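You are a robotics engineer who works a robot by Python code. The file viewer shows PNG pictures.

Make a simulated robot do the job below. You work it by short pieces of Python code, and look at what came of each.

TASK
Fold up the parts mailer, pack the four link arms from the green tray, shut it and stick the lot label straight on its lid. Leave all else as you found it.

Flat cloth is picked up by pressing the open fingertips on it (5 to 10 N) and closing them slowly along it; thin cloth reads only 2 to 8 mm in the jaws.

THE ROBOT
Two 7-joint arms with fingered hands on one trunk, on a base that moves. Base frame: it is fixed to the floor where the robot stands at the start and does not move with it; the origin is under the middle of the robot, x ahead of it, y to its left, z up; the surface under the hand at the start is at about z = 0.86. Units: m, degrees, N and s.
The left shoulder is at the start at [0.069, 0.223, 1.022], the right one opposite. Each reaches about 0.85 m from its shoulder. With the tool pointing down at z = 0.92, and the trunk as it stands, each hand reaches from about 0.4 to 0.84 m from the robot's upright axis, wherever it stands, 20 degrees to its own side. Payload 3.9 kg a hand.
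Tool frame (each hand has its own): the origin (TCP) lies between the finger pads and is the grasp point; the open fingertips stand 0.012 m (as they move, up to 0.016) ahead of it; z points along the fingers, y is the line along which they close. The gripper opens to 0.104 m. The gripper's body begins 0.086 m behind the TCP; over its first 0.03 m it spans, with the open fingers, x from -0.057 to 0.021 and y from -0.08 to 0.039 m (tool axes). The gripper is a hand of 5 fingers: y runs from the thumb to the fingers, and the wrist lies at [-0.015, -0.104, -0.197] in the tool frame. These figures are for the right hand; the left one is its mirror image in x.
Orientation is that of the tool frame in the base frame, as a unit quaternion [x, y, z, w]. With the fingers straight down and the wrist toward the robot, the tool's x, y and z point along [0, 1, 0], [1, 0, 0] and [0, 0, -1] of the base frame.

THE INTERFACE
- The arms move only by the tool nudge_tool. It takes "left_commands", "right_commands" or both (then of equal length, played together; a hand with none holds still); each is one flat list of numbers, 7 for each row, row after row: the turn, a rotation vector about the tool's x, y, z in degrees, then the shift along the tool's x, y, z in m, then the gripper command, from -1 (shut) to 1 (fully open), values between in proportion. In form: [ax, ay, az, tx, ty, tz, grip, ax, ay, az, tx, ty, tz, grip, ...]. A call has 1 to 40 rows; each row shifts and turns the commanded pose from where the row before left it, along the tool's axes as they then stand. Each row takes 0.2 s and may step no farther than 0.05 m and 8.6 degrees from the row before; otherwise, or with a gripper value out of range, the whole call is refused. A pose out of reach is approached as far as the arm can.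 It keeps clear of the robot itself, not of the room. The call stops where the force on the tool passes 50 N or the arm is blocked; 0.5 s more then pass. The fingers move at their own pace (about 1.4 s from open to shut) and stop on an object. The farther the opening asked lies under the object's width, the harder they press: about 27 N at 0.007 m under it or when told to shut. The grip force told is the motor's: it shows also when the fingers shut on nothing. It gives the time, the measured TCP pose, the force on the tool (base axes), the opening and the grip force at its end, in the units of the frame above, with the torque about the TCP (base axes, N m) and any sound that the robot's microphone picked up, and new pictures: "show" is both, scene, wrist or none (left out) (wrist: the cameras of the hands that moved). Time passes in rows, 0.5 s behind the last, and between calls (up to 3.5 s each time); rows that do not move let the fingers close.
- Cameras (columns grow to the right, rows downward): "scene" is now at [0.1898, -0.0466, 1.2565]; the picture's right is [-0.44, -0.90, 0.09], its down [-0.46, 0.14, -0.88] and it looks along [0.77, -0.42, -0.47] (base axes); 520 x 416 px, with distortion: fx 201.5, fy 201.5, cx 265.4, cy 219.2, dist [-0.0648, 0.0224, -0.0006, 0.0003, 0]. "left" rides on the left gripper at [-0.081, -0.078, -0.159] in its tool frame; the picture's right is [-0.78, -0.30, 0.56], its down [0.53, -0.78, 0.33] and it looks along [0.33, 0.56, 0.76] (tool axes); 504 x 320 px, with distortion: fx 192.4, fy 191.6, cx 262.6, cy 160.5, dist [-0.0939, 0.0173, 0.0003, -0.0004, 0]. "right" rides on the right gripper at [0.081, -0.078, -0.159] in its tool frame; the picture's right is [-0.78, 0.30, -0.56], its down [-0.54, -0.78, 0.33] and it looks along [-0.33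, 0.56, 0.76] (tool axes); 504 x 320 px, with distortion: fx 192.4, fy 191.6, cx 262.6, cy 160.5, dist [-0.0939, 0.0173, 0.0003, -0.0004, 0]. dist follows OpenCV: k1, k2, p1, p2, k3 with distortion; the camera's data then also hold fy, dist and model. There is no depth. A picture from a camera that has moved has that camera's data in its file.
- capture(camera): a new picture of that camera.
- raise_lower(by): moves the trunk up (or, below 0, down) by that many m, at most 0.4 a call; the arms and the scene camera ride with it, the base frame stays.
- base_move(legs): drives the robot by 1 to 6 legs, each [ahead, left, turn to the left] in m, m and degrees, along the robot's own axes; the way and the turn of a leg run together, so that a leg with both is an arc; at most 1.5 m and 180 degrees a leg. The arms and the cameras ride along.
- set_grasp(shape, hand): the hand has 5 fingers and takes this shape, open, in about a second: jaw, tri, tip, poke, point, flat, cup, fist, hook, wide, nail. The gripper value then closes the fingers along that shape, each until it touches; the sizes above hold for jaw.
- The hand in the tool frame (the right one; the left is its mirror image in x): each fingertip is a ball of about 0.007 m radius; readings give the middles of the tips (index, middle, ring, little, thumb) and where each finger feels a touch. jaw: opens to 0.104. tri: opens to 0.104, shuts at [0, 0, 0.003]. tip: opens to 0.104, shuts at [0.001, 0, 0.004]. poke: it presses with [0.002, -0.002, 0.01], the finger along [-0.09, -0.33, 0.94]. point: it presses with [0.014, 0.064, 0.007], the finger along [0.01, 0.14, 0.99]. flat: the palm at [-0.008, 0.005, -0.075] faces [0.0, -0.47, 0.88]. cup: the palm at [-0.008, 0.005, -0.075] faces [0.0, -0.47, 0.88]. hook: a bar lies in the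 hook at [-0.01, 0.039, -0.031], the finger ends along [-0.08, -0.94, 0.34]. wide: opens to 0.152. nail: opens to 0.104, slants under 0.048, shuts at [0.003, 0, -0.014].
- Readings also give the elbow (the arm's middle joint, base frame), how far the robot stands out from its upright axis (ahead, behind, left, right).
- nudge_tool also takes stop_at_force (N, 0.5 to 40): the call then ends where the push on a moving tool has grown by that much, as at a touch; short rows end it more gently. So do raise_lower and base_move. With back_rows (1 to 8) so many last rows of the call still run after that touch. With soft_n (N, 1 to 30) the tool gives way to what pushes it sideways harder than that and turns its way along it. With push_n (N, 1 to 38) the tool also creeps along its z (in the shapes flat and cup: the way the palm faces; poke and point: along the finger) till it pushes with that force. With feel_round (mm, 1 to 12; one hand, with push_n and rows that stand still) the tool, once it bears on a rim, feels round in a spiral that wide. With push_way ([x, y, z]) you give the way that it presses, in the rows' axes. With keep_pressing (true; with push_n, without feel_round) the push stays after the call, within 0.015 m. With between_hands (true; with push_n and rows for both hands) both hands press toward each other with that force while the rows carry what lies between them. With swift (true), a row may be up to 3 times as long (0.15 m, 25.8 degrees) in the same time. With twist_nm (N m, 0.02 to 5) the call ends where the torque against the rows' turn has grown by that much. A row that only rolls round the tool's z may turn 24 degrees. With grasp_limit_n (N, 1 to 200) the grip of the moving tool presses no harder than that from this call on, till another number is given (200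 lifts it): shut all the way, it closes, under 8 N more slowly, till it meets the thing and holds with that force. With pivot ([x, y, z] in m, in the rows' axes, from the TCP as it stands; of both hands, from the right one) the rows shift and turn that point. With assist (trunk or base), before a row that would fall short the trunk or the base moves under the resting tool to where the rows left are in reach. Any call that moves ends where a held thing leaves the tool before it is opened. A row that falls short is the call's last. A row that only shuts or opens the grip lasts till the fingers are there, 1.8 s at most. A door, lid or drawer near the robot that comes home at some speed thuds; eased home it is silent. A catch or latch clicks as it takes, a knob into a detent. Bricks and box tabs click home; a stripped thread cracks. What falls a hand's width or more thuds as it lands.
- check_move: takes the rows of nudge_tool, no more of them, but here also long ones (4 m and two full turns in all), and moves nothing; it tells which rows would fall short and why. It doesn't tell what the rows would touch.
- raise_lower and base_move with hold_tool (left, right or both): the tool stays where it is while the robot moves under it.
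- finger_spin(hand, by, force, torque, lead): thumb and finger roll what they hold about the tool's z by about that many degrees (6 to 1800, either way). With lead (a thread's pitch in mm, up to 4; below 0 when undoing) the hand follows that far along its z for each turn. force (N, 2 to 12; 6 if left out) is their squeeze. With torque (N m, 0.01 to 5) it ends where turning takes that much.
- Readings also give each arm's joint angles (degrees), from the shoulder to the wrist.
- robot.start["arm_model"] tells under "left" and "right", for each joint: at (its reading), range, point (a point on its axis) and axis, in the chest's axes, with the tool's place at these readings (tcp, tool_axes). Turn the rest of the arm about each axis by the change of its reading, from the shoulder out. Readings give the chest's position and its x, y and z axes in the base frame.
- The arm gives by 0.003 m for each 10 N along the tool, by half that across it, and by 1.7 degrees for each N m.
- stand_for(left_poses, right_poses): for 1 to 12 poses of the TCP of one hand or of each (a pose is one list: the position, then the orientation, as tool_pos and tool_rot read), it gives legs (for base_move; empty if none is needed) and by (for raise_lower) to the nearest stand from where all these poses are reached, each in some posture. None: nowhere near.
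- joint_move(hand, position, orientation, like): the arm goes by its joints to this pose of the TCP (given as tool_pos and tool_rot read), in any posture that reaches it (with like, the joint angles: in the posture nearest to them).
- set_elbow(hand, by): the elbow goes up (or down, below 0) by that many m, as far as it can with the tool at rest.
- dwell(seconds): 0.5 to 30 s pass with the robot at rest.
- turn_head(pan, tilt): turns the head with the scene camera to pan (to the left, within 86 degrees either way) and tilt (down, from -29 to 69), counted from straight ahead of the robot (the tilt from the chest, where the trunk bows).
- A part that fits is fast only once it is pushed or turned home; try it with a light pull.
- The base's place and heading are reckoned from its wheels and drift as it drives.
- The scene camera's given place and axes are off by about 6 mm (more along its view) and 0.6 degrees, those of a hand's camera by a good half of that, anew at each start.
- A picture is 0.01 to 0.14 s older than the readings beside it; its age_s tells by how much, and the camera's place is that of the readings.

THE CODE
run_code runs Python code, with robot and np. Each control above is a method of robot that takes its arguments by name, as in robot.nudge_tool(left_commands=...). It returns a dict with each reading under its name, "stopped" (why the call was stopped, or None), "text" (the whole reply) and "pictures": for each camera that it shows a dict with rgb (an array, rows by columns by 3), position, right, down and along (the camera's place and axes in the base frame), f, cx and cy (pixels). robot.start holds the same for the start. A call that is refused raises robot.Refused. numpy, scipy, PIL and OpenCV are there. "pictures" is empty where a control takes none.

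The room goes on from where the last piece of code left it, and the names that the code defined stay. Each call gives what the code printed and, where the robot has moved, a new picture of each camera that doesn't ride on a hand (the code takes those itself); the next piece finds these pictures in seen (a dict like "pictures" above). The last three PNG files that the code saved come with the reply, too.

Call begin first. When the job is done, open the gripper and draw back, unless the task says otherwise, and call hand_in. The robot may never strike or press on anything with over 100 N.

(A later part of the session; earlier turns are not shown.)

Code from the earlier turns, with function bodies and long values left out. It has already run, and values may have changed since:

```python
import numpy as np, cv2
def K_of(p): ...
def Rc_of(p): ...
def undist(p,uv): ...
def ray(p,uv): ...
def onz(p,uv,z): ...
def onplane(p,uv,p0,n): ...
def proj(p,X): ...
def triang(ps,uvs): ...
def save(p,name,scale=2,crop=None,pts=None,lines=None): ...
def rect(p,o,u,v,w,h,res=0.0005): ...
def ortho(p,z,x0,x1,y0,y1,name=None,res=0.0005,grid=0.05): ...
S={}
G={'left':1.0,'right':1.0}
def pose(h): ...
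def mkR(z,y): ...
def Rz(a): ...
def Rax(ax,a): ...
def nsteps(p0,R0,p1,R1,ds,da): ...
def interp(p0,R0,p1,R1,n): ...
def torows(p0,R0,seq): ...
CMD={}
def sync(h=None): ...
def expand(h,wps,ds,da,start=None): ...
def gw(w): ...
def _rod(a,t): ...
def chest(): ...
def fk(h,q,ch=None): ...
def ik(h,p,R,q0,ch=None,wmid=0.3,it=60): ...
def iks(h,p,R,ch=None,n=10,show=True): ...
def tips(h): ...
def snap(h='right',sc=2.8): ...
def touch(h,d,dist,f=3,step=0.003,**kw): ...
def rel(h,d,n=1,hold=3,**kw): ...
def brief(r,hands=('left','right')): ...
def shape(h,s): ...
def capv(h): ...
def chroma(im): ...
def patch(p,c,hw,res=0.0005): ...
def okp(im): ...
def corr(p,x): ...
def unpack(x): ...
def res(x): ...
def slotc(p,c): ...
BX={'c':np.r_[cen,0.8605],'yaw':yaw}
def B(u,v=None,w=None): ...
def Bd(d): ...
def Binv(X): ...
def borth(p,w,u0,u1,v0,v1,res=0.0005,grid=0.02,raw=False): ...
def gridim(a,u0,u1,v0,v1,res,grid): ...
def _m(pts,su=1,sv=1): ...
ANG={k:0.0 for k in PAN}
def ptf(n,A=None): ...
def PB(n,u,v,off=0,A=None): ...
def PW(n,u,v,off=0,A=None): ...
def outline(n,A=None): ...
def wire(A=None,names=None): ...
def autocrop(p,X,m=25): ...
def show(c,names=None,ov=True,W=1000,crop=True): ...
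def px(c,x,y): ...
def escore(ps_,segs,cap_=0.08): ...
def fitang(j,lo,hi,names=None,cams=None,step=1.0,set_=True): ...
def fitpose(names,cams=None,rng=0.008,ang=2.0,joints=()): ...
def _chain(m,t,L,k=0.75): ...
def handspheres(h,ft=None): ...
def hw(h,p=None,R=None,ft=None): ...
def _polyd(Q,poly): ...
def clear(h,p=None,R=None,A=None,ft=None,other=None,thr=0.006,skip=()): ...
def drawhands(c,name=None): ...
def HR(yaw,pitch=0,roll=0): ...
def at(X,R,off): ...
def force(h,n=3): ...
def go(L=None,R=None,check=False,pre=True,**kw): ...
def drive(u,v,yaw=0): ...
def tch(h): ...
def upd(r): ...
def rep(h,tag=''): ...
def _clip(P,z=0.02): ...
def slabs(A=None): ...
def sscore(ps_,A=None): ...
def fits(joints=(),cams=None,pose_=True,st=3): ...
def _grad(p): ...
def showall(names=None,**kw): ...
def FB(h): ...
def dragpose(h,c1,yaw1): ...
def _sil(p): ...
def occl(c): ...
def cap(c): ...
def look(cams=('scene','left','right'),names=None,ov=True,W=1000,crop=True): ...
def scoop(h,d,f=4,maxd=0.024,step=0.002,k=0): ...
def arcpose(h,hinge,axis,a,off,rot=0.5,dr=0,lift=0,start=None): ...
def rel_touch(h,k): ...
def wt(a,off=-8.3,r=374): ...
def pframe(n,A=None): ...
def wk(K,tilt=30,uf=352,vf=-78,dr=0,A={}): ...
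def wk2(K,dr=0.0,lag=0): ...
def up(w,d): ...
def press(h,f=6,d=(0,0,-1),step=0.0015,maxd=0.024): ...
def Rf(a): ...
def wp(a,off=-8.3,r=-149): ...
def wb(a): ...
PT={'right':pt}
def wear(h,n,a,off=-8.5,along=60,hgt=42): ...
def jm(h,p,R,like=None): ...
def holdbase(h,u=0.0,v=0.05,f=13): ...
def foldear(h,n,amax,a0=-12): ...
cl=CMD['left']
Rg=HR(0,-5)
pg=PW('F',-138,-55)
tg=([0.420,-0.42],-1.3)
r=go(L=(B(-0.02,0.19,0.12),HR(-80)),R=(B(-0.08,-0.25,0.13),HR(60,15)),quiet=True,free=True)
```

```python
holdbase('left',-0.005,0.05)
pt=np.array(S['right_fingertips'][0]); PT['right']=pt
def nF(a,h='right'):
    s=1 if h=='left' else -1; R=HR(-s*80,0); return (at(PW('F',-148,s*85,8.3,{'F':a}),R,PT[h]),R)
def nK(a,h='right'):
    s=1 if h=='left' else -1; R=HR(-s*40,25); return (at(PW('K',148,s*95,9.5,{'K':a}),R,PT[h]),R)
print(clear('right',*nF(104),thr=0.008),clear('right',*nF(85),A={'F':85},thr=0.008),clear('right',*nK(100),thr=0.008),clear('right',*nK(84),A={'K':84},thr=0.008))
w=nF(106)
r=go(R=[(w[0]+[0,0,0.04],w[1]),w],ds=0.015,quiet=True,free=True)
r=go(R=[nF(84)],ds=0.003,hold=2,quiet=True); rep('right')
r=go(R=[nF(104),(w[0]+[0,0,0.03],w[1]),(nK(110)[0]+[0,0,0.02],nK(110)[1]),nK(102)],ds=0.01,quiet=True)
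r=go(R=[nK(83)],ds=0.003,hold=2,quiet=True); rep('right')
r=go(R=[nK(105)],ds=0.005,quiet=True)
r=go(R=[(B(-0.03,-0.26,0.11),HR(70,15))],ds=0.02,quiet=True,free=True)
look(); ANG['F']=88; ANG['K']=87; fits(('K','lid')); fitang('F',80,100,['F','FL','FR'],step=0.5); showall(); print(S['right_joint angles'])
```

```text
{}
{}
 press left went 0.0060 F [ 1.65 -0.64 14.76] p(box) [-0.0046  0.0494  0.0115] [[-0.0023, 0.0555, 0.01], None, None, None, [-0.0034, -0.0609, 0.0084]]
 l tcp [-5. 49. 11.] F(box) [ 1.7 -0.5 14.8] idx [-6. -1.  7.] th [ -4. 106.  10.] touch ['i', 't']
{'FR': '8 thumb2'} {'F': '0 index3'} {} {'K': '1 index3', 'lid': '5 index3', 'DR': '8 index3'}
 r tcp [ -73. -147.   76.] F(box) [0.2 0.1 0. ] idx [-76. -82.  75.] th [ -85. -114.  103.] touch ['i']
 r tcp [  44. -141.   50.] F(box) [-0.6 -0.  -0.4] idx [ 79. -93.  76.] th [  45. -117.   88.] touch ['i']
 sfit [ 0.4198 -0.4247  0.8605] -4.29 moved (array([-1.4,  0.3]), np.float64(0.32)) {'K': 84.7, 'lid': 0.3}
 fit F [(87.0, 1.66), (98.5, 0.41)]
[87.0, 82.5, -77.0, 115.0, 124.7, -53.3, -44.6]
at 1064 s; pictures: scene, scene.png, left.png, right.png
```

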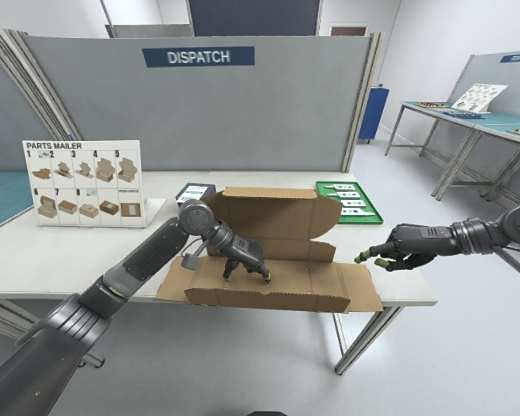

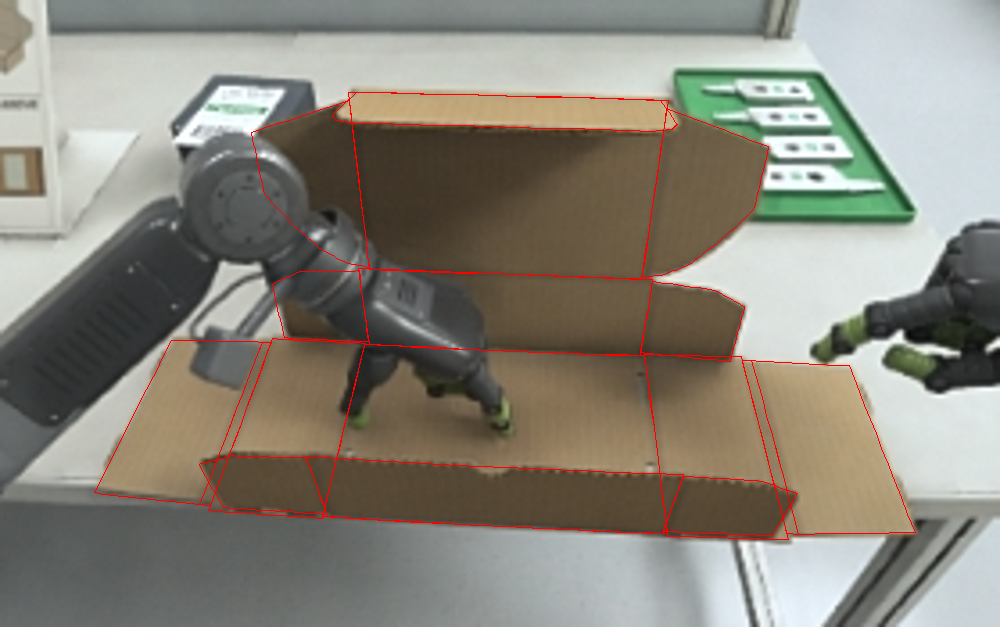

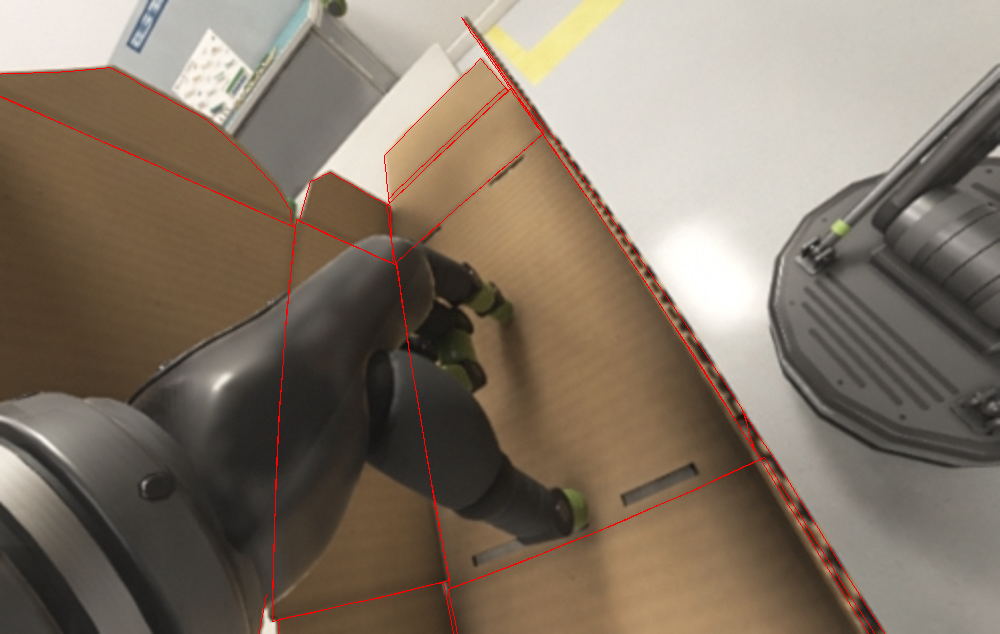

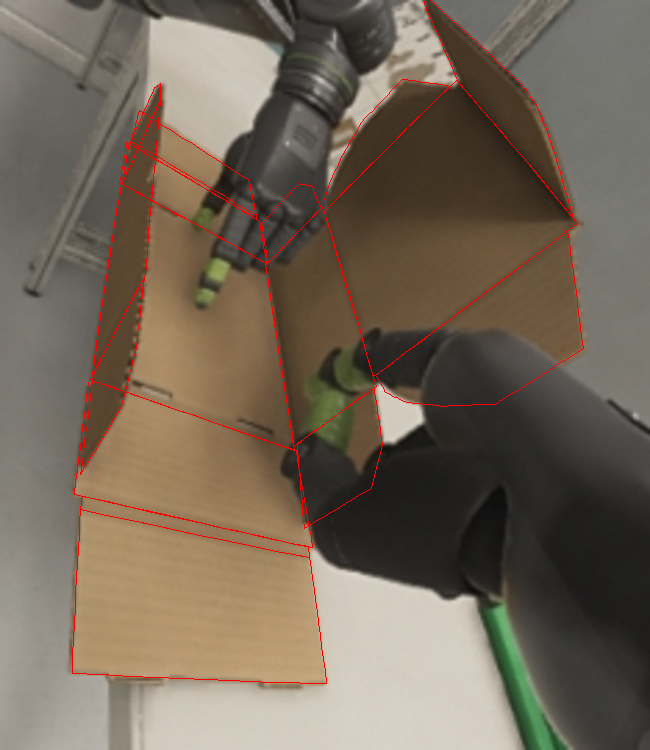

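```python
def wear(h,n,a,off=-8.5,along=62,w=0.0145):
    s=1 if n[1]=='L' else -1; f=-1 if n[0]=='F' else 1
    yaw=np.interp(a,[0,115],[60,92] if n[0]=='F' else [102,72]); R=HR(-s*yaw,12)
    X=PB(n,f*(76.5+12),s*(113.5+along),off,{n:a,n[0]:90}); X[2]=w
    return (at(B(X),R,np.array(PT[h])),R)
def pushseq(h,wps,tags,fmax=3.0,ds=0.004,da=3):
    k=h[0].upper()
    for w,t in zip(wps,tags):
        go(**{k:w},ds=ds,da=da,hold=3,quiet=True); F=FB(h); rep(h,str(t))
        if np.linalg.norm(F)>fmax: print('force too high'); return False
    return True
h,n='right','KR'
for a in (-12,0,40,90,116): print(a,clear(h,*wear(h,n,a),A={n:max(a,5)},thr=0.006))
w0=wear(h,n,-10)
go(R=[(w0[0]+Bd([0,-0.045,0.025]),w0[1]),(w0[0]+[0,0,0.003],w0[1]),w0],ds=0.015,quiet=True,free=True)
A=[5,12,19,26,34,45]
ok=pushseq(h,[wear(h,n,a) for a in A],A)
look(); fits(('K','lid','KR')); fitang('KR',0,60); showall()
```

```text
-12 {}
0 {'KR': '3 index3'}
40 {'KR': '-2 index3'}
90 {'KR': '-2 index3'}
116 {'KR': '-2 index3'}
5 r tcp [ 104. -232.    4.] F(box) [-0.1 -0.1  0.2] idx [  79. -175.   17.] th [  82. -211.   37.] touch []
12 r tcp [  95. -230.    6.] F(box) [0.4 0.1 0.5] idx [  72. -173.   18.] th [  74. -209.   38.] touch ['i']
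19 r tcp [  86. -232.    6.] F(box) [ 0.8 -0.4 -0. ] idx [  66. -173.   18.] th [  65. -210.   39.] touch ['i']
26 r tcp [  75. -231.    5.] F(box) [ 0.9 -0.4 -0.3] idx [  56. -171.   20.] th [  56. -208.   38.] touch ['i']
34 r tcp [  66. -228.    4.] F(box) [ 1.5 -0.3 -0.1] idx [  50. -167.   17.] th [  47. -205.   37.] touch ['i']
45 r tcp [  54. -222.    4.] F(box) [ 1.2 -0.9 -0.3] idx [  38. -160.   18.] th [  36. -198.   37.] touch ['i']
 sfit [ 0.4203 -0.4241  0.8605] -4.8 moved (array([0.4, 0.6]), np.float64(-0.5)) {'K': 89.9, 'lid': 3.9, 'KR': 7.9}
 fit KR [(47.0, 1.22), (29.0, 0.65), (0.0, 0.25)]
at 1084 s; pictures: scene, scene.png, left.png, right.png
```

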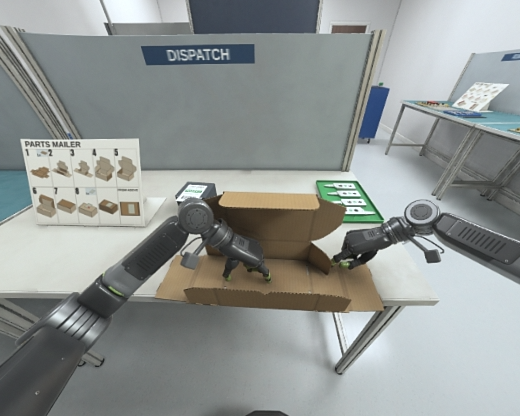

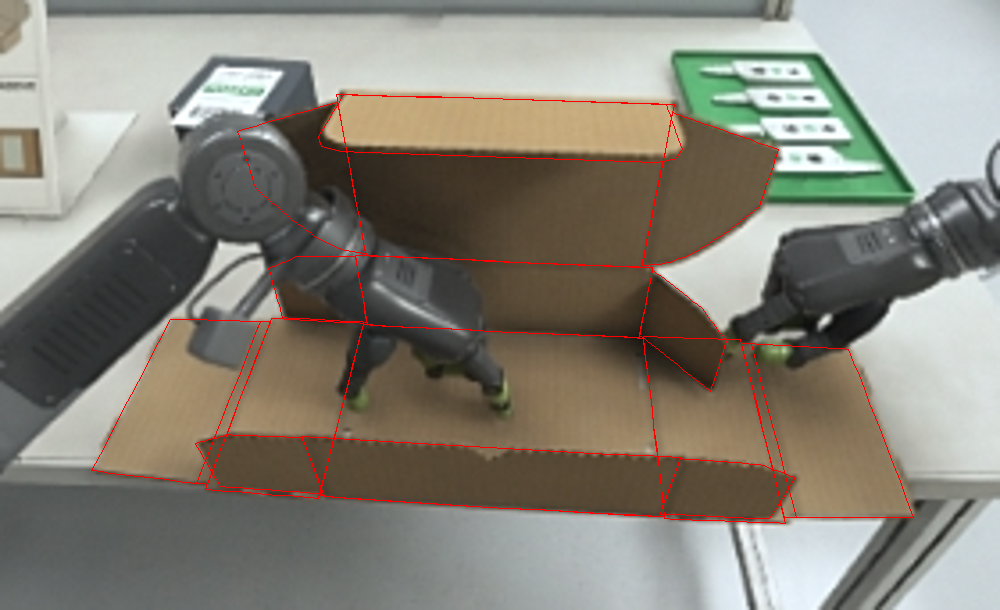

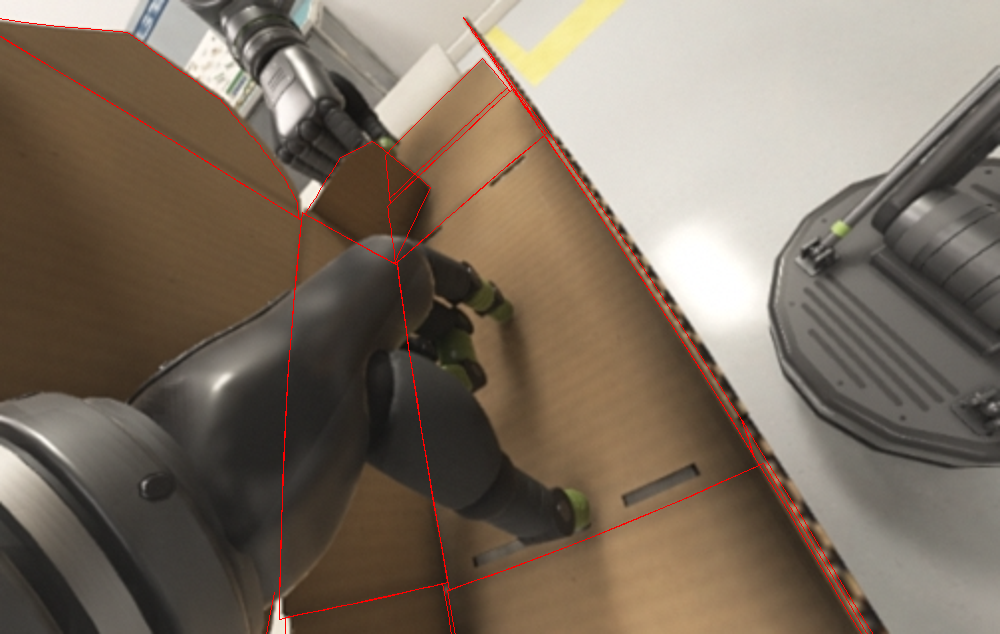

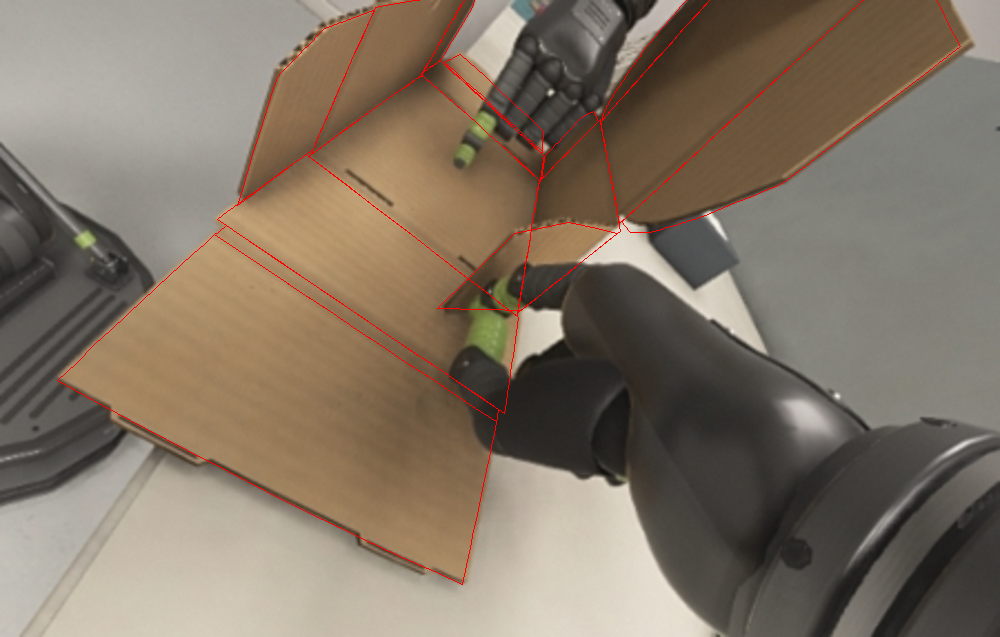

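```python
def earfinish(h,n,amax=116,A=None):
    k=h[0].upper(); s=1 if n[1]=='L' else -1
    A=A or [56,68,80,92,104,amax]
    ok=pushseq(h,[wear(h,n,a) for a in A],A,fmax=3.5)
    if not ok: look(); return False
    look(); fitang(n,amax-20,amax+12)
    go(**{k:[wear(h,n,a) for a in (amax-10,95,85,72)]},ds=0.006,da=4,hold=2,quiet=True)
    w=CMD[h]; go(**{k:[(w[0]+Bd([0,s*0.02,0.02]),w[1]),(w[0]+Bd([-0.01,s*0.04,0.07]),w[1])]},ds=0.015,quiet=True,free=True)
    look(); fitang(n,65,105,step=0.5); showall(); return True
earfinish('right','KR')
```

```text
56 r tcp [  41. -214.    5.] F(box) [ 0.5 -0.4  0.2] idx [  29. -152.   19.] th [  24. -189.   38.] touch ['i']
68 r tcp [  31. -206.    4.] F(box) [ 0.2 -0.7 -0.4] idx [  23. -144.   18.] th [  16. -180.   37.] touch ['i']
80 r tcp [  22. -195.    5.] F(box) [ 0.6 -0.9 -0. ] idx [  17. -132.   19.] th [   8. -168.   38.] touch ['i']
92 r tcp [  17. -181.    5.] F(box) [-0.4 -0.8 -0.4] idx [  17. -116.   18.] th [   5. -154.   38.] touch ['i']
104 r tcp [  12. -168.    4.] F(box) [ 0.1 -1.  -0.1] idx [  15. -105.   17.] th [   1. -140.   37.] touch ['i']
116 r tcp [  13. -153.    6.] F(box) [-0.6 -0.8  0.4] idx [ 18. -91.  21.] th [   3. -125.   39.] touch ['i']
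 fit KR [(116.0, 1.28), (103.0, 0.56), (128.0, 0.42)]
 fit KR [(86.5, 1.61), (65.0, 0.46)]
at 1109 s; pictures: scene, scene.png, left.png, right.png
```

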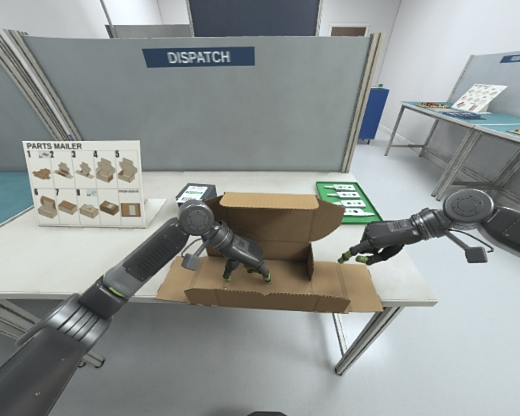

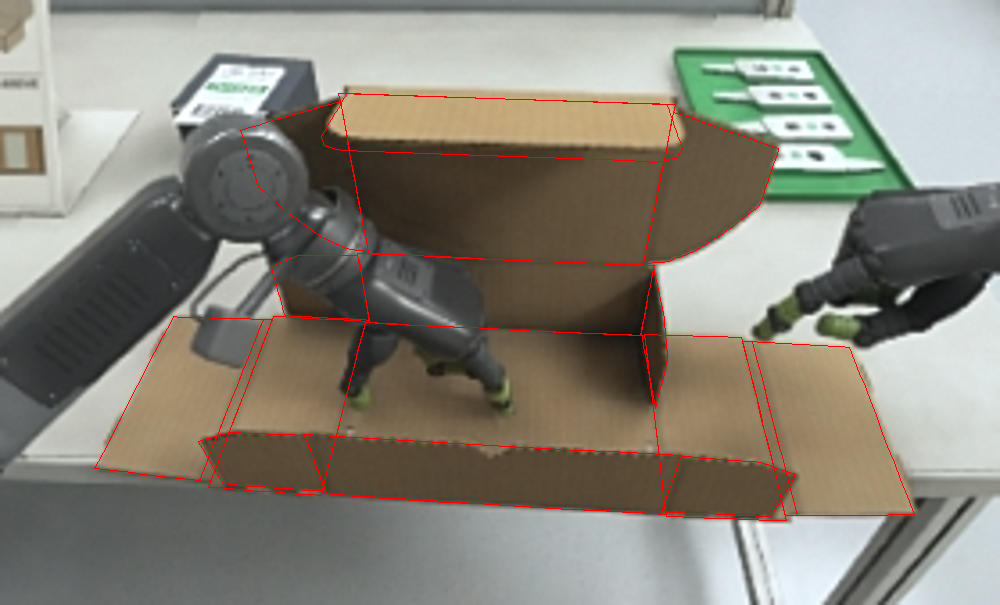

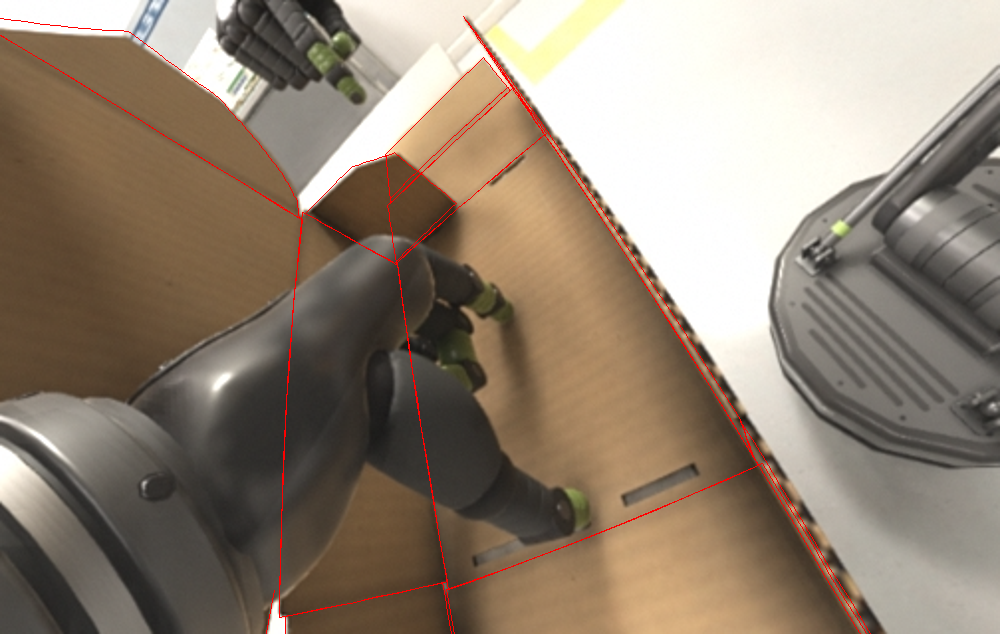

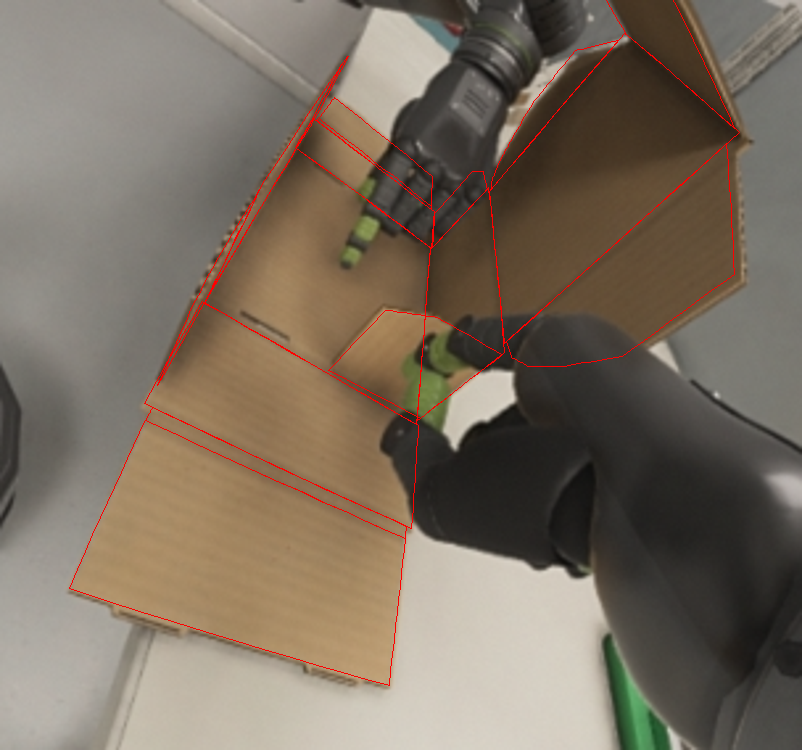

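```python
fits(('K','lid')); h,n='right','FR'
w0=wear(h,n,-12)
pre=[(CMD[h][0]+Bd([-0.03,-0.04,0.02]),None),(w0[0]+Bd([0,-0.03,0.08]),w0[1]),(w0[0]+[0,0,0.003],w0[1]),w0]
for x in pre: print(clear(h,x[0],x[1] or CMD[h][1],thr=0.006))
go(R=pre,ds=0.015,quiet=True,free=True); print(S['right_joint angles'])
A=[3,10,18,26,34,45]
ok=pushseq(h,[wear(h,n,a) for a in A],A)
if ok: earfinish(h,n,117)
else: look()
print(S['right_joint angles'])
```

```text
sfit [ 0.4203 -0.4255  0.8605] -4.71 moved (array([ 0.2, -1.4]), np.float64(0.09)) {'K': 89.7, 'lid': 1.7}
{}
{}
{}
{}
[74.3, 92.1, -86.9, 137.5, 92.9, -29.8, -20.7]
3 r tcp [ -95. -234.    4.] F(box) [-0.5  0.   0.1] idx [ -77. -174.   17.] th [ -99. -204.   37.] touch ['i']
10 r tcp [ -87. -233.    5.] F(box) [-0.9 -0.1  0. ] idx [ -72. -171.   18.] th [ -92. -203.   37.] touch ['i']
18 r tcp [ -77. -234.    5.] F(box) [-1.2  0.   0.4] idx [ -64. -173.   18.] th [ -83. -205.   38.] touch ['i']
26 r tcp [ -66. -232.    6.] F(box) [-0.9 -0.3 -0. ] idx [ -55. -170.   19.] th [ -74. -203.   38.] touch ['i']
34 r tcp [ -56. -229.    6.] F(box) [-1.9 -0.5  0.6] idx [ -47. -168.   18.] th [ -64. -200.   38.] touch ['i']
45 r tcp [ -41. -223.    5.] F(box) [-1.3 -1.1 -0.1] idx [ -34. -160.   18.] th [ -51. -194.   38.] touch ['i']
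56 r tcp [ -30. -215.    6.] F(box) [-0.7 -0.5  0.1] idx [ -28. -153.   18.] th [ -41. -187.   38.] touch ['i']
68 r tcp [ -18. -205.    5.] F(box) [-0.6 -1.   0. ] idx [ -20. -142.   18.] th [ -31. -178.   38.] touch ['i']
80 r tcp [ -11. -191.    5.] F(box) [-0.3 -0.7 -0.1] idx [ -15. -129.   17.] th [ -25. -165.   37.] touch ['i']
92 r tcp [  -3. -179.    5.] F(box) [ 0.3 -0.6  0.3] idx [ -12. -116.   18.] th [ -19. -153.   38.] touch ['i']
104 r tcp [  -0. -165.    6.] F(box) [-0.1 -0.7 -0.4] idx [ -13. -103.   19.] th [ -18. -141.   39.] touch ['i']
117 r tcp [  -1. -150.    5.] F(box) [ 0.6 -0.5  0.2] idx [-17. -89.  18.] th [ -20. -127.   38.] touch ['i']
 fit FR [(122.0, 1.07), (113.0, 0.83)]
 fit FR [(89.0, 1.65), (74.5, 1.02), (76.5, 1.01)]
[82.9, 75.4, -76.1, 110.7, 124.3, -58.2, -52.1]
at 1150 s; pictures: scene, scene.png, left.png, right.png
```

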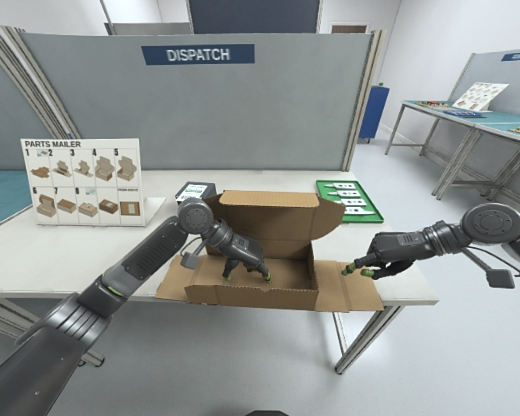

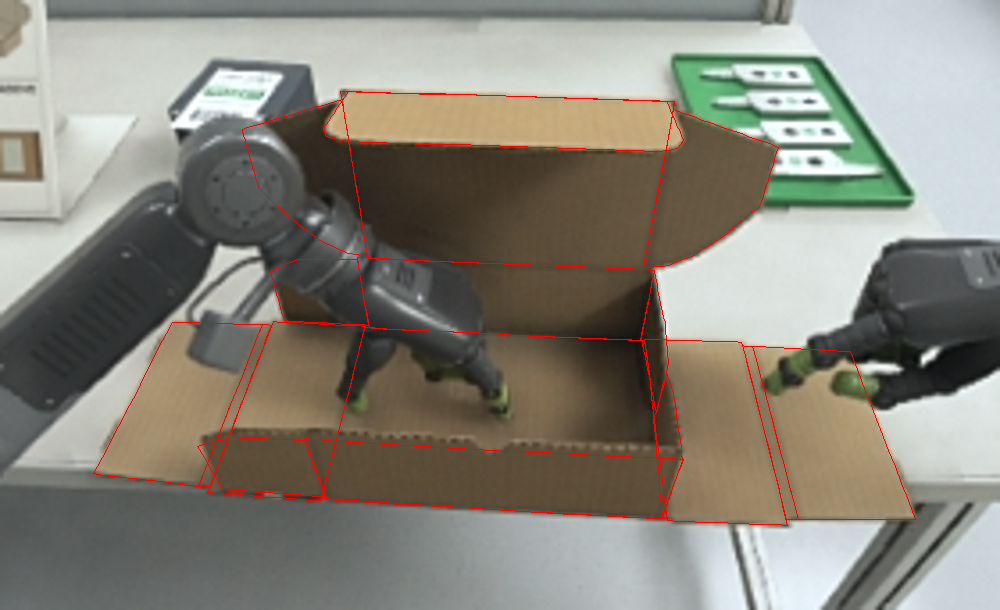

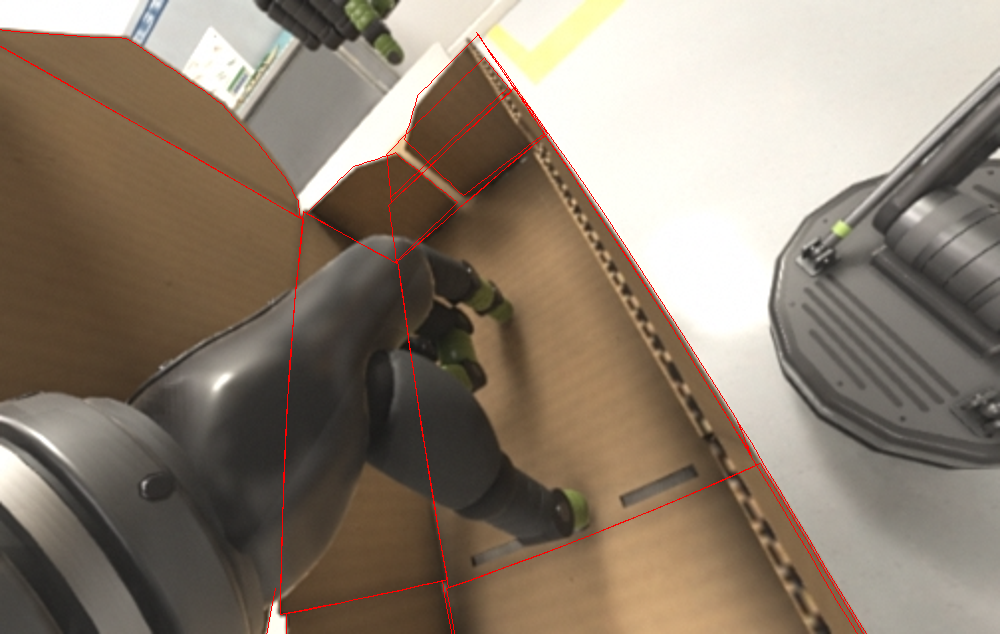

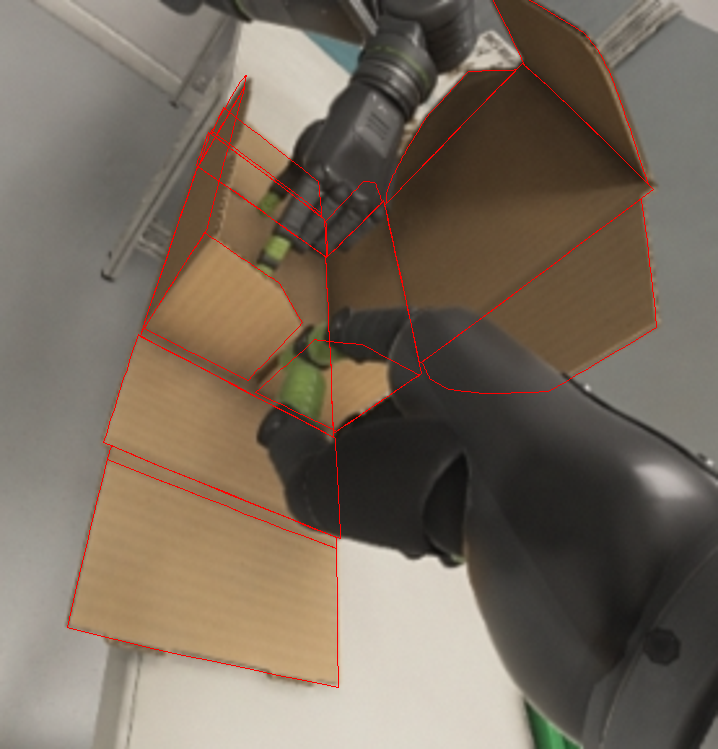

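```python
fitang('F',84,98,['F','FL','FR'],step=0.5); fitang('FR',80,98,step=0.5)
def unhold(h):
    s=1 if h=='left' else -1; k=h[0].upper(); p=Binv(CMD[h][0])
    w=[(B(p[0],p[1],0.03),None),(B(p[0]-0.015,p[1],0.065),HR(-s*88,0,s*8)),(B(p[0]-0.025,p[1]+s*0.02,0.105),HR(-s*85,0,s*10)),(B(-0.04,s*0.22,0.13),HR(-s*72,5))]
    for x in w: print(clear(h,x[0],x[1] or CMD[h][1],thr=0.006))
    go(**{k:w},ds=0.012,quiet=True,free=True)
def holdbase(h,u=-0.01,v=0.035,f=13):
    s=1 if h=='left' else -1; Lh=(B(u,s*v,0.012),HR(-s*90)); k=h[0].upper()
    w=[(B(-0.04,s*0.16,0.115),HR(-s*80,0,s*8)),(B(u-0.025,s*(v+0.01),0.105),HR(-s*85,0,s*10)),(B(u-0.012,s*v,0.06),HR(-s*88,0,s*7)),(Lh[0]+[0,0,0.015],Lh[1])]
    cl=[clear(h,*x,thr=0.004) for x in w]; print(cl)
    if any(int(v_.split()[0])<0 for c in cl for v_ in c.values()): raise RuntimeError('not clear')
    go(**{k:w},ds=0.015,quiet=True,free=True)
    go(**{k:[(Lh[0]+[0,0,-0.002],Lh[1])]},ds=0.004,quiet=True,hold=2)
    press(h,f); rep(h)
unhold('left')
shape('left','point'); PT['left']=np.array(S['left_fingertips'][0])
r=go(R=(B(-0.04,-0.22,0.13),HR(72,5)),quiet=True,free=True)
shape('right','tip')
r=go(L=(B(-0.05,0.27,0.12),HR(-70,12)),quiet=True,free=True)
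look(); fits(('K','lid'))
holdbase('right')
look(); fits(('K','lid')); fitang('F',84,98,['F','FL','FR'],step=0.5); showall()
```

```text
fit F [(90.0, 1.77)]
 fit FR [(89.5, 2.06)]
{}
{}
{}
{}
 sfit [ 0.4214 -0.4255  0.8605] -4.63 moved (array([1.1, 0. ]), np.float64(0.08)) {'K': 89.6, 'lid': 2.9}
[{}, {}, {'T': '0 wrist'}, {'T': '-3 wrist'}]
Traceback (most recent call last):
  File "code87", line 22, in <module>
    holdbase('right')
    ~~~~~~~~^^^^^^^^^
  File "code87", line 12, in holdbase
    if any(int(v_.split()[0])<0 for c in cl for v_ in c.values()): raise RuntimeError('not clear')
                                                                   ^^^^^^^^^^^^^^^^^^^^^^^^^^^^^^^
RuntimeError: not clear
at 1165 s; pictures: scene, scene.png, left.png, right.png
```

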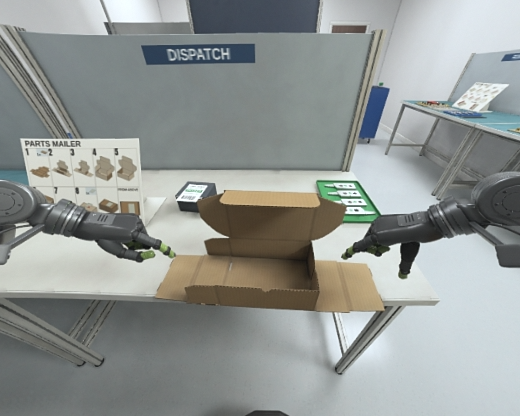

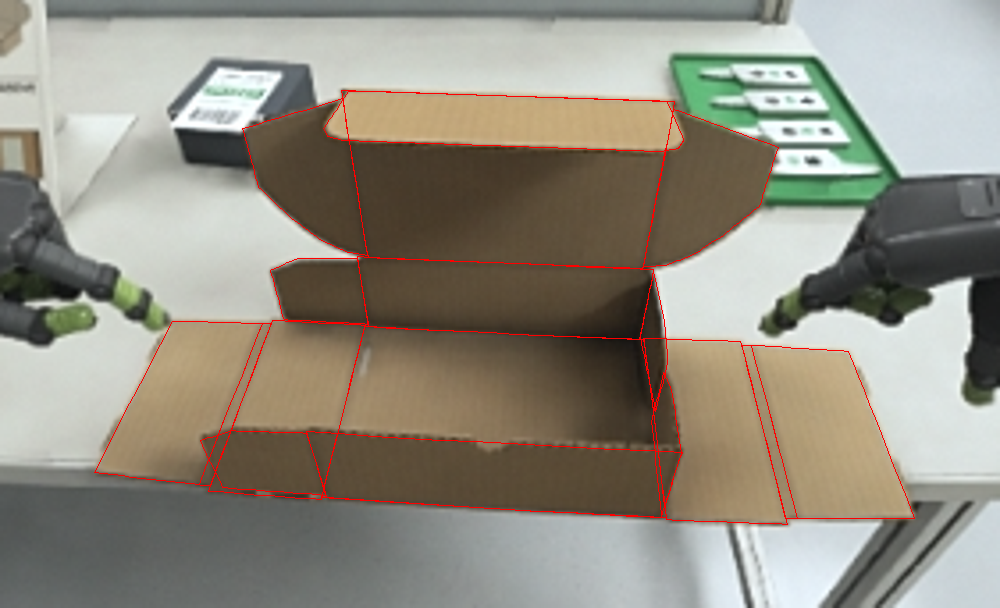

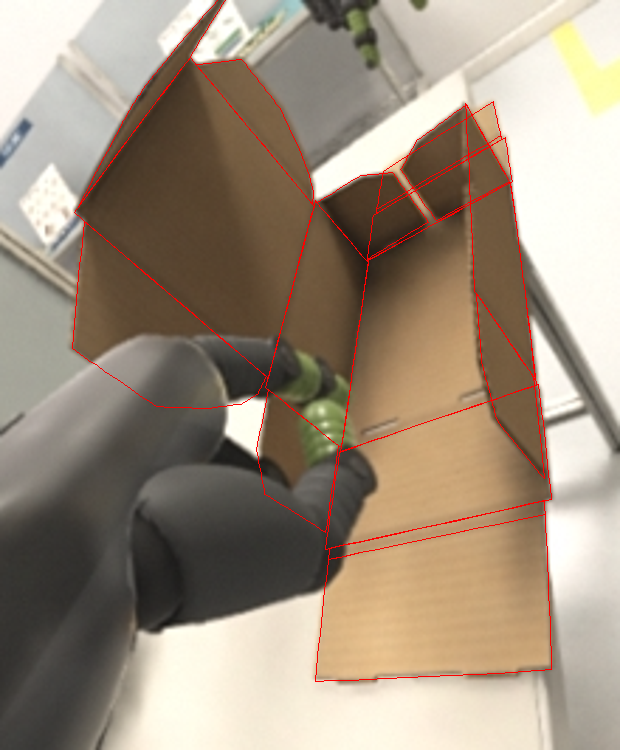

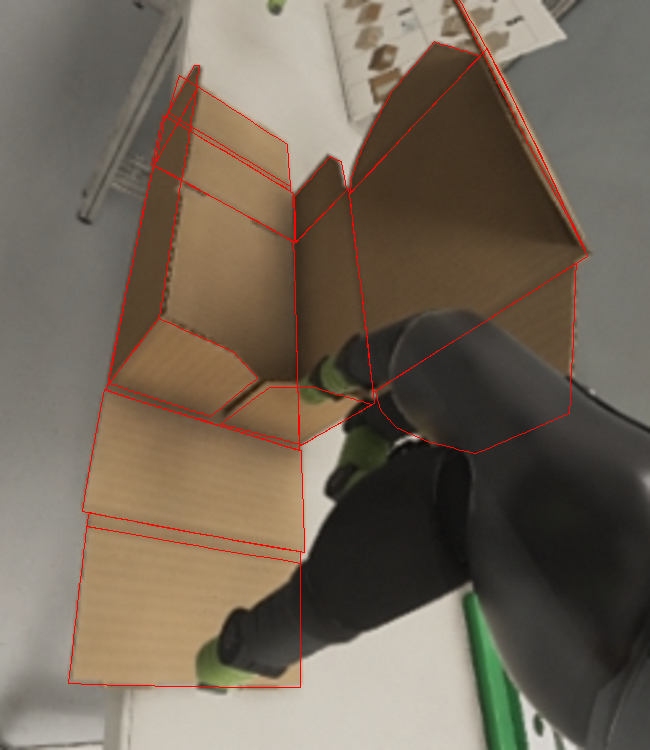

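```python
import inspect
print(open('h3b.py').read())
print(ANG,BX,PT,G,S['left_shape'],S['right_shape'])
look()
```

```text
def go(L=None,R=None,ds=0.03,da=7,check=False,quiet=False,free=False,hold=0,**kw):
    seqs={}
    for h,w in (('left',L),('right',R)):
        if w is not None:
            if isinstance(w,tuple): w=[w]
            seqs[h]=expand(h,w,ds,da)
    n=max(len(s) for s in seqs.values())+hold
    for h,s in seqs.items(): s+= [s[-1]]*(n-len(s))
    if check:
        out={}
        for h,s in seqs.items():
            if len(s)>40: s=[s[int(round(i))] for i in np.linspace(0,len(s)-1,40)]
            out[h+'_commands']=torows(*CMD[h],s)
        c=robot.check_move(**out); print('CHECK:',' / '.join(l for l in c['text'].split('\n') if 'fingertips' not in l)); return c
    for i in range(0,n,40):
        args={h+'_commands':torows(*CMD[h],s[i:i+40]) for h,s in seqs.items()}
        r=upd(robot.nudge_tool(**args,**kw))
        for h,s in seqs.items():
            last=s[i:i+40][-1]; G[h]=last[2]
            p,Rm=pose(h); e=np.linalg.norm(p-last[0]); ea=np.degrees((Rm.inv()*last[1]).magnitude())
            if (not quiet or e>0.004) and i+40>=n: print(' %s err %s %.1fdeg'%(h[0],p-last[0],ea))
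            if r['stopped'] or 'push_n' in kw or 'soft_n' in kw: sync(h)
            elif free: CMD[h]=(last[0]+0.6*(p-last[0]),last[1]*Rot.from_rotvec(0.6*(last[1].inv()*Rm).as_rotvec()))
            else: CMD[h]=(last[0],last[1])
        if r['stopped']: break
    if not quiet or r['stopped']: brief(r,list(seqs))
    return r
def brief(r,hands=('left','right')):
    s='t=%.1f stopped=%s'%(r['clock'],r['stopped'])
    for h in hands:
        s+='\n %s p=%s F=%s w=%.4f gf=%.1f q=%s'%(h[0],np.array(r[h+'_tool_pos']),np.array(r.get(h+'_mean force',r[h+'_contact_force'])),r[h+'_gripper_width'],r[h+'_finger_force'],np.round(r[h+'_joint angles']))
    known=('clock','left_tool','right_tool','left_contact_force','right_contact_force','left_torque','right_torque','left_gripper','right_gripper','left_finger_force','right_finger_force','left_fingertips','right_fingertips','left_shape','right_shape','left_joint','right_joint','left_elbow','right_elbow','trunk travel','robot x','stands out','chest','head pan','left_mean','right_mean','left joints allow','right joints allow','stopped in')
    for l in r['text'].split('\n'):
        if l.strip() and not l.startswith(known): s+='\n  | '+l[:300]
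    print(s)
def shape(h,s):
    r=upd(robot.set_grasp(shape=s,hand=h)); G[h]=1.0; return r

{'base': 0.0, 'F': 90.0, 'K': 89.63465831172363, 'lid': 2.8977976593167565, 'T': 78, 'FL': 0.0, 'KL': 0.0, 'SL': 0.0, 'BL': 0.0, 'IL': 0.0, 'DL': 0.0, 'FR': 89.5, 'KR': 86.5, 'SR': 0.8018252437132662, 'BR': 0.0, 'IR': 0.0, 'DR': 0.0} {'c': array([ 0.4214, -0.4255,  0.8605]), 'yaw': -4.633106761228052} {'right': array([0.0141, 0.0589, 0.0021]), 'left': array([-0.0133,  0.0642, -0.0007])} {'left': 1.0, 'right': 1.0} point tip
at 1169 s; pictures: scene.png, left.png, right.png
```

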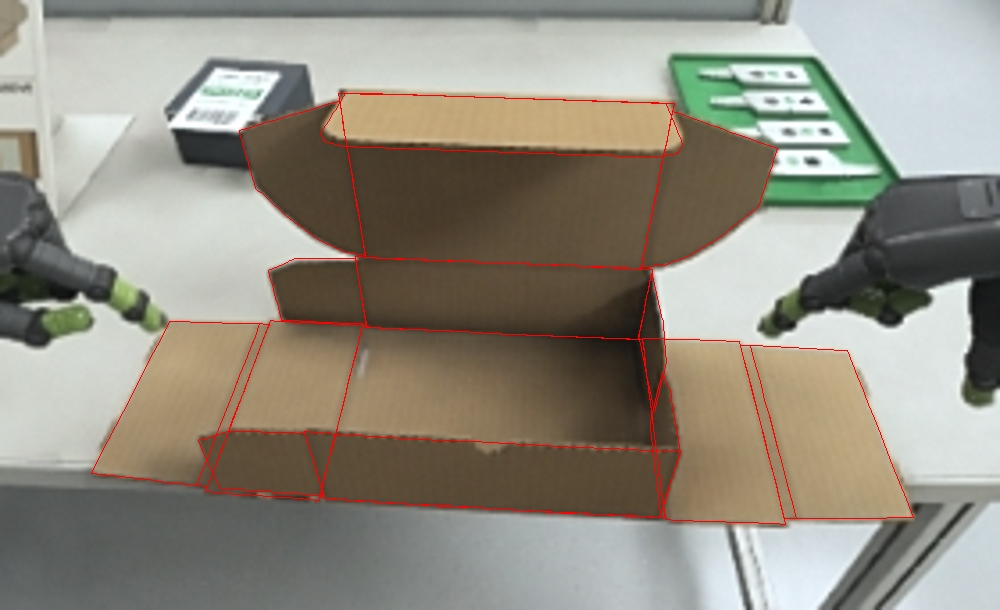

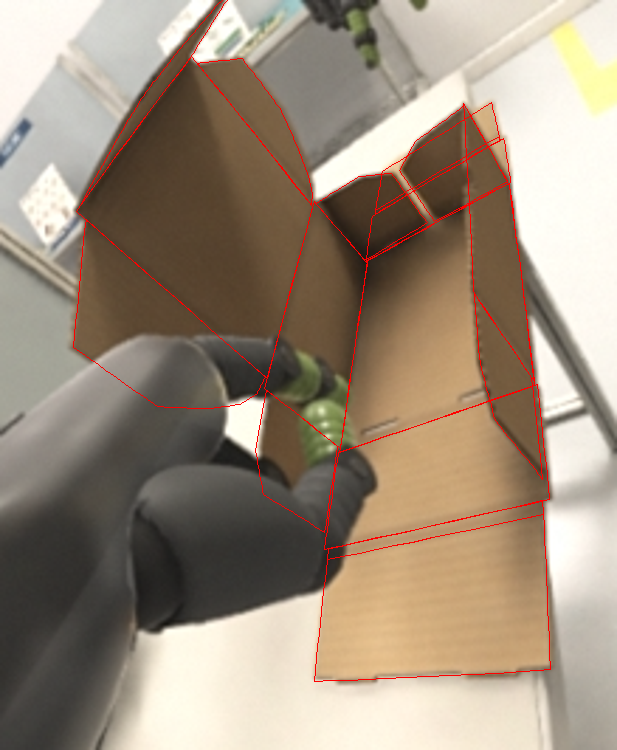

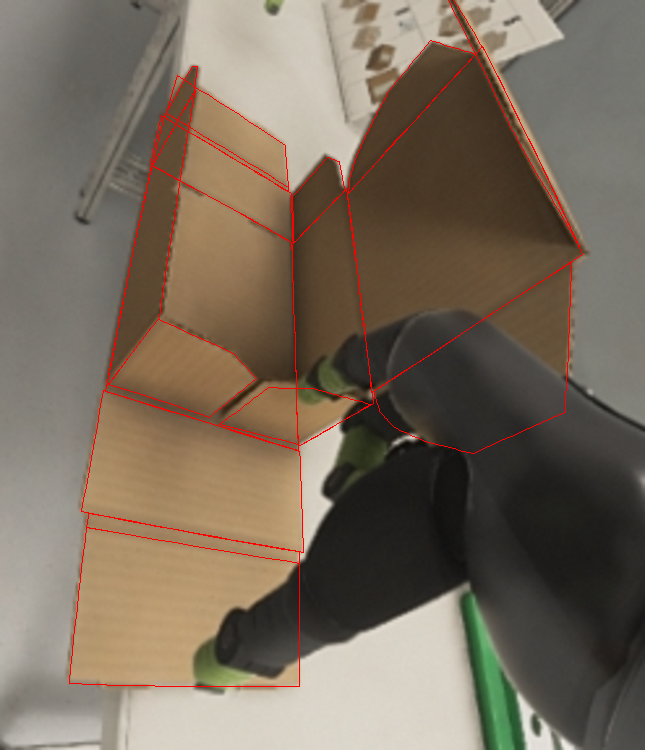

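```python
print(np.array(S['right_fingertips']))
for u,v,yaw,roll in [(-0.01,0.035,90,0),(-0.01,0.035,90,-8),(-0.01,0.035,90,-12),(-0.015,0.035,80,-8),(-0.01,0.035,80,-6),(-0.005,0.035,75,-6)]:
    for w in (0.012,0.04):
        p=B(u,-v,w); R=HR(yaw,0,roll)
        T=Binv(p+R.apply(np.array(S['right_fingertips'])))
        print(u,v,yaw,roll,w,clear('right',p,R,thr=0.02),np.round(T[[0,4]]*1000).tolist())
```

```text
[[ 0.0001  0.0581  0.0019]
 [-0.0084 -0.004  -0.0469]
 [-0.025  -0.007  -0.0557]
 [-0.0371 -0.0078 -0.0615]
 [-0.0012 -0.0605  0.003 ]]
-0.01 0.035 90 0 0.012 {'base': '0 thumb3', 'T': '6 wrist', 'FR': '10 thumb3', 'KR': '18 thumb3', 'SR': '15 thumb3', 'table': '2 thumb3'} [[-10.0, 23.0, 10.0], [-9.0, -95.0, 9.0]]
-0.01 0.035 90 0 0.04 {'T': '-7 wrist', 'FR': '10 thumb3', 'KR': '18 thumb3'} [[-10.0, 23.0, 38.0], [-9.0, -95.0, 37.0]]
-0.01 0.035 90 -8 0.012 {'base': '0 thumb3', 'T': '14 wrist', 'FR': '10 thumb3', 'KR': '17 thumb3', 'SR': '15 thumb3', 'table': '2 thumb3'} [[-10.0, 23.0, 10.0], [-8.0, -96.0, 9.0]]
-0.01 0.035 90 -8 0.04 {'T': '1 wrist', 'FR': '10 thumb3', 'KR': '18 thumb3'} [[-10.0, 23.0, 38.0], [-8.0, -96.0, 37.0]]
-0.01 0.035 90 -12 0.012 {'base': '0 thumb3', 'FR': '10 thumb3', 'KR': '17 thumb3', 'SR': '15 thumb3', 'table': '2 thumb3'} [[-10.0, 23.0, 10.0], [-8.0, -95.0, 9.0]]
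-0.01 0.035 90 -12 0.04 {'T': '9 wrist', 'FR': '10 thumb3', 'KR': '17 thumb3'} [[-10.0, 23.0, 38.0], [-8.0, -95.0, 37.0]]
-0.015 0.035 80 -8 0.012 {'base': '0 thumb3', 'FR': '11 thumb3', 'SR': '15 thumb3', 'table': '2 thumb3'} [[-5.0, 22.0, 10.0], [-24.0, -95.0, 9.0]]
-0.015 0.035 80 -8 0.04 {'T': '12 wrist', 'FR': '11 thumb3'} [[-5.0, 22.0, 38.0], [-24.0, -95.0, 37.0]]
-0.01 0.035 80 -6 0.012 {'base': '0 thumb3', 'T': '18 wrist', 'FR': '11 thumb3', 'SR': '15 thumb3', 'table': '2 thumb3'} [[0.0, 22.0, 10.0], [-19.0, -95.0, 9.0]]
-0.01 0.035 80 -6 0.04 {'T': '5 wrist', 'FR': '11 thumb3'} [[0.0, 22.0, 38.0], [-19.0, -95.0, 37.0]]
-0.005 0.035 75 -6 0.012 {'base': '0 thumb3', 'T': '18 wrist', 'FR': '12 thumb3', 'SR': '16 thumb3', 'table': '2 thumb3'} [[10.0, 21.0, 10.0], [-19.0, -94.0, 9.0]]
-0.005 0.035 75 -6 0.04 {'T': '5 wrist', 'FR': '12 thumb3'} [[10.0, 21.0, 38.0], [-19.0, -94.0, 37.0]]
at 1169 s; pictures: none, as the robot has not moved
```

```python
def pathclear(h,wps,thr=0.004,ds=0.012,da=5,A=None,skip=(),ft=None,other=None,ign=()):
    seq=expand(h,wps,ds,da); worst={}
    for i,(p,R,g) in enumerate(seq):
        for k,v in clear(h,p,R,A=A,thr=thr,skip=skip,ft=ft,other=other).items():
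            if k in ign: continue
            d=int(v.split()[0])
            if k not in worst or d<worst[k][0]: worst[k]=(d,v.split()[1],'%d/%d'%(i,len(seq)))
    return worst
def holdbase(h,u=-0.005,v=0.033,f=13,yaw=78,roll=9):
    s=1 if h=='left' else -1; Lh=(B(u,s*v,0.012),HR(-s*yaw,0,s*roll)); k=h[0].upper()
    w=[(B(-0.04,s*0.16,0.115),HR(-s*80,0,s*8)),(B(u-0.028,s*(v+0.01),0.105),HR(-s*yaw,0,s*12)),(B(u-0.014,s*v,0.06),HR(-s*yaw,0,s*11)),(Lh[0]+[0,0,0.015],Lh[1])]
    cl=pathclear(h,w,thr=0.008); print(cl)
    if any(c[0]<1 for c in cl.values()): raise RuntimeError('not clear')
    go(**{k:w},ds=0.015,quiet=True,free=True)
    go(**{k:[(Lh[0]+[0,0,-0.002],Lh[1])]},ds=0.004,quiet=True,hold=2)
    press(h,f); rep(h)
def unhold(h,yaw=78):
    s=1 if h=='left' else -1; k=h[0].upper(); p=Binv(CMD[h][0])
    w=[(B(p[0],p[1],0.027),None),(B(p[0]-0.014,p[1],0.06),HR(-s*yaw,0,s*11)),(B(p[0]-0.028,p[1]+s*0.01,0.108),HR(-s*yaw,0,s*12)),(B(-0.04,s*0.16,0.118),HR(-s*80,0,s*8)),(B(-0.04,s*0.22,0.13),HR(-s*72,5))]
    print(pathclear(h,w,thr=0.006,ign=('base','table')))
    go(**{k:w},ds=0.012,quiet=True,free=True)
holdbase('right')
for n in ('KL','FL'):
    print(n,[ (a,clear('left',*wear('left',n,a),A={n:max(a,0)},thr=0.004)) for a in (-12,20,60,90,116)])
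look()
```

```text
{}
 press right went 0.0060 F [ 0.22 -2.25 13.16] p(box) [-0.0017 -0.0317  0.0119] [[0.0039, 0.0573, 0.0102], None, None, None, [0.004, -0.0649, 0.0081]]
 r tcp [ -2. -32.  12.] F(box) [ 0.4 -2.2 13.2] idx [ 8. 18.  9.] th [-14. -89.  10.] touch ['i', 't']
KL [(-12, {}), (20, {'KL': '0 index3'}), (60, {'KL': '0 index3'}), (90, {'KL': '1 index3'}), (116, {'KL': '1 index3'})]
FL [(-12, {}), (20, {'FL': '1 index3'}), (60, {'FL': '1 index3'}), (90, {'FL': '1 index3'}), (116, {'FL': '1 index3'})]
at 1186 s; pictures: scene, scene.png, left.png, right.png
```

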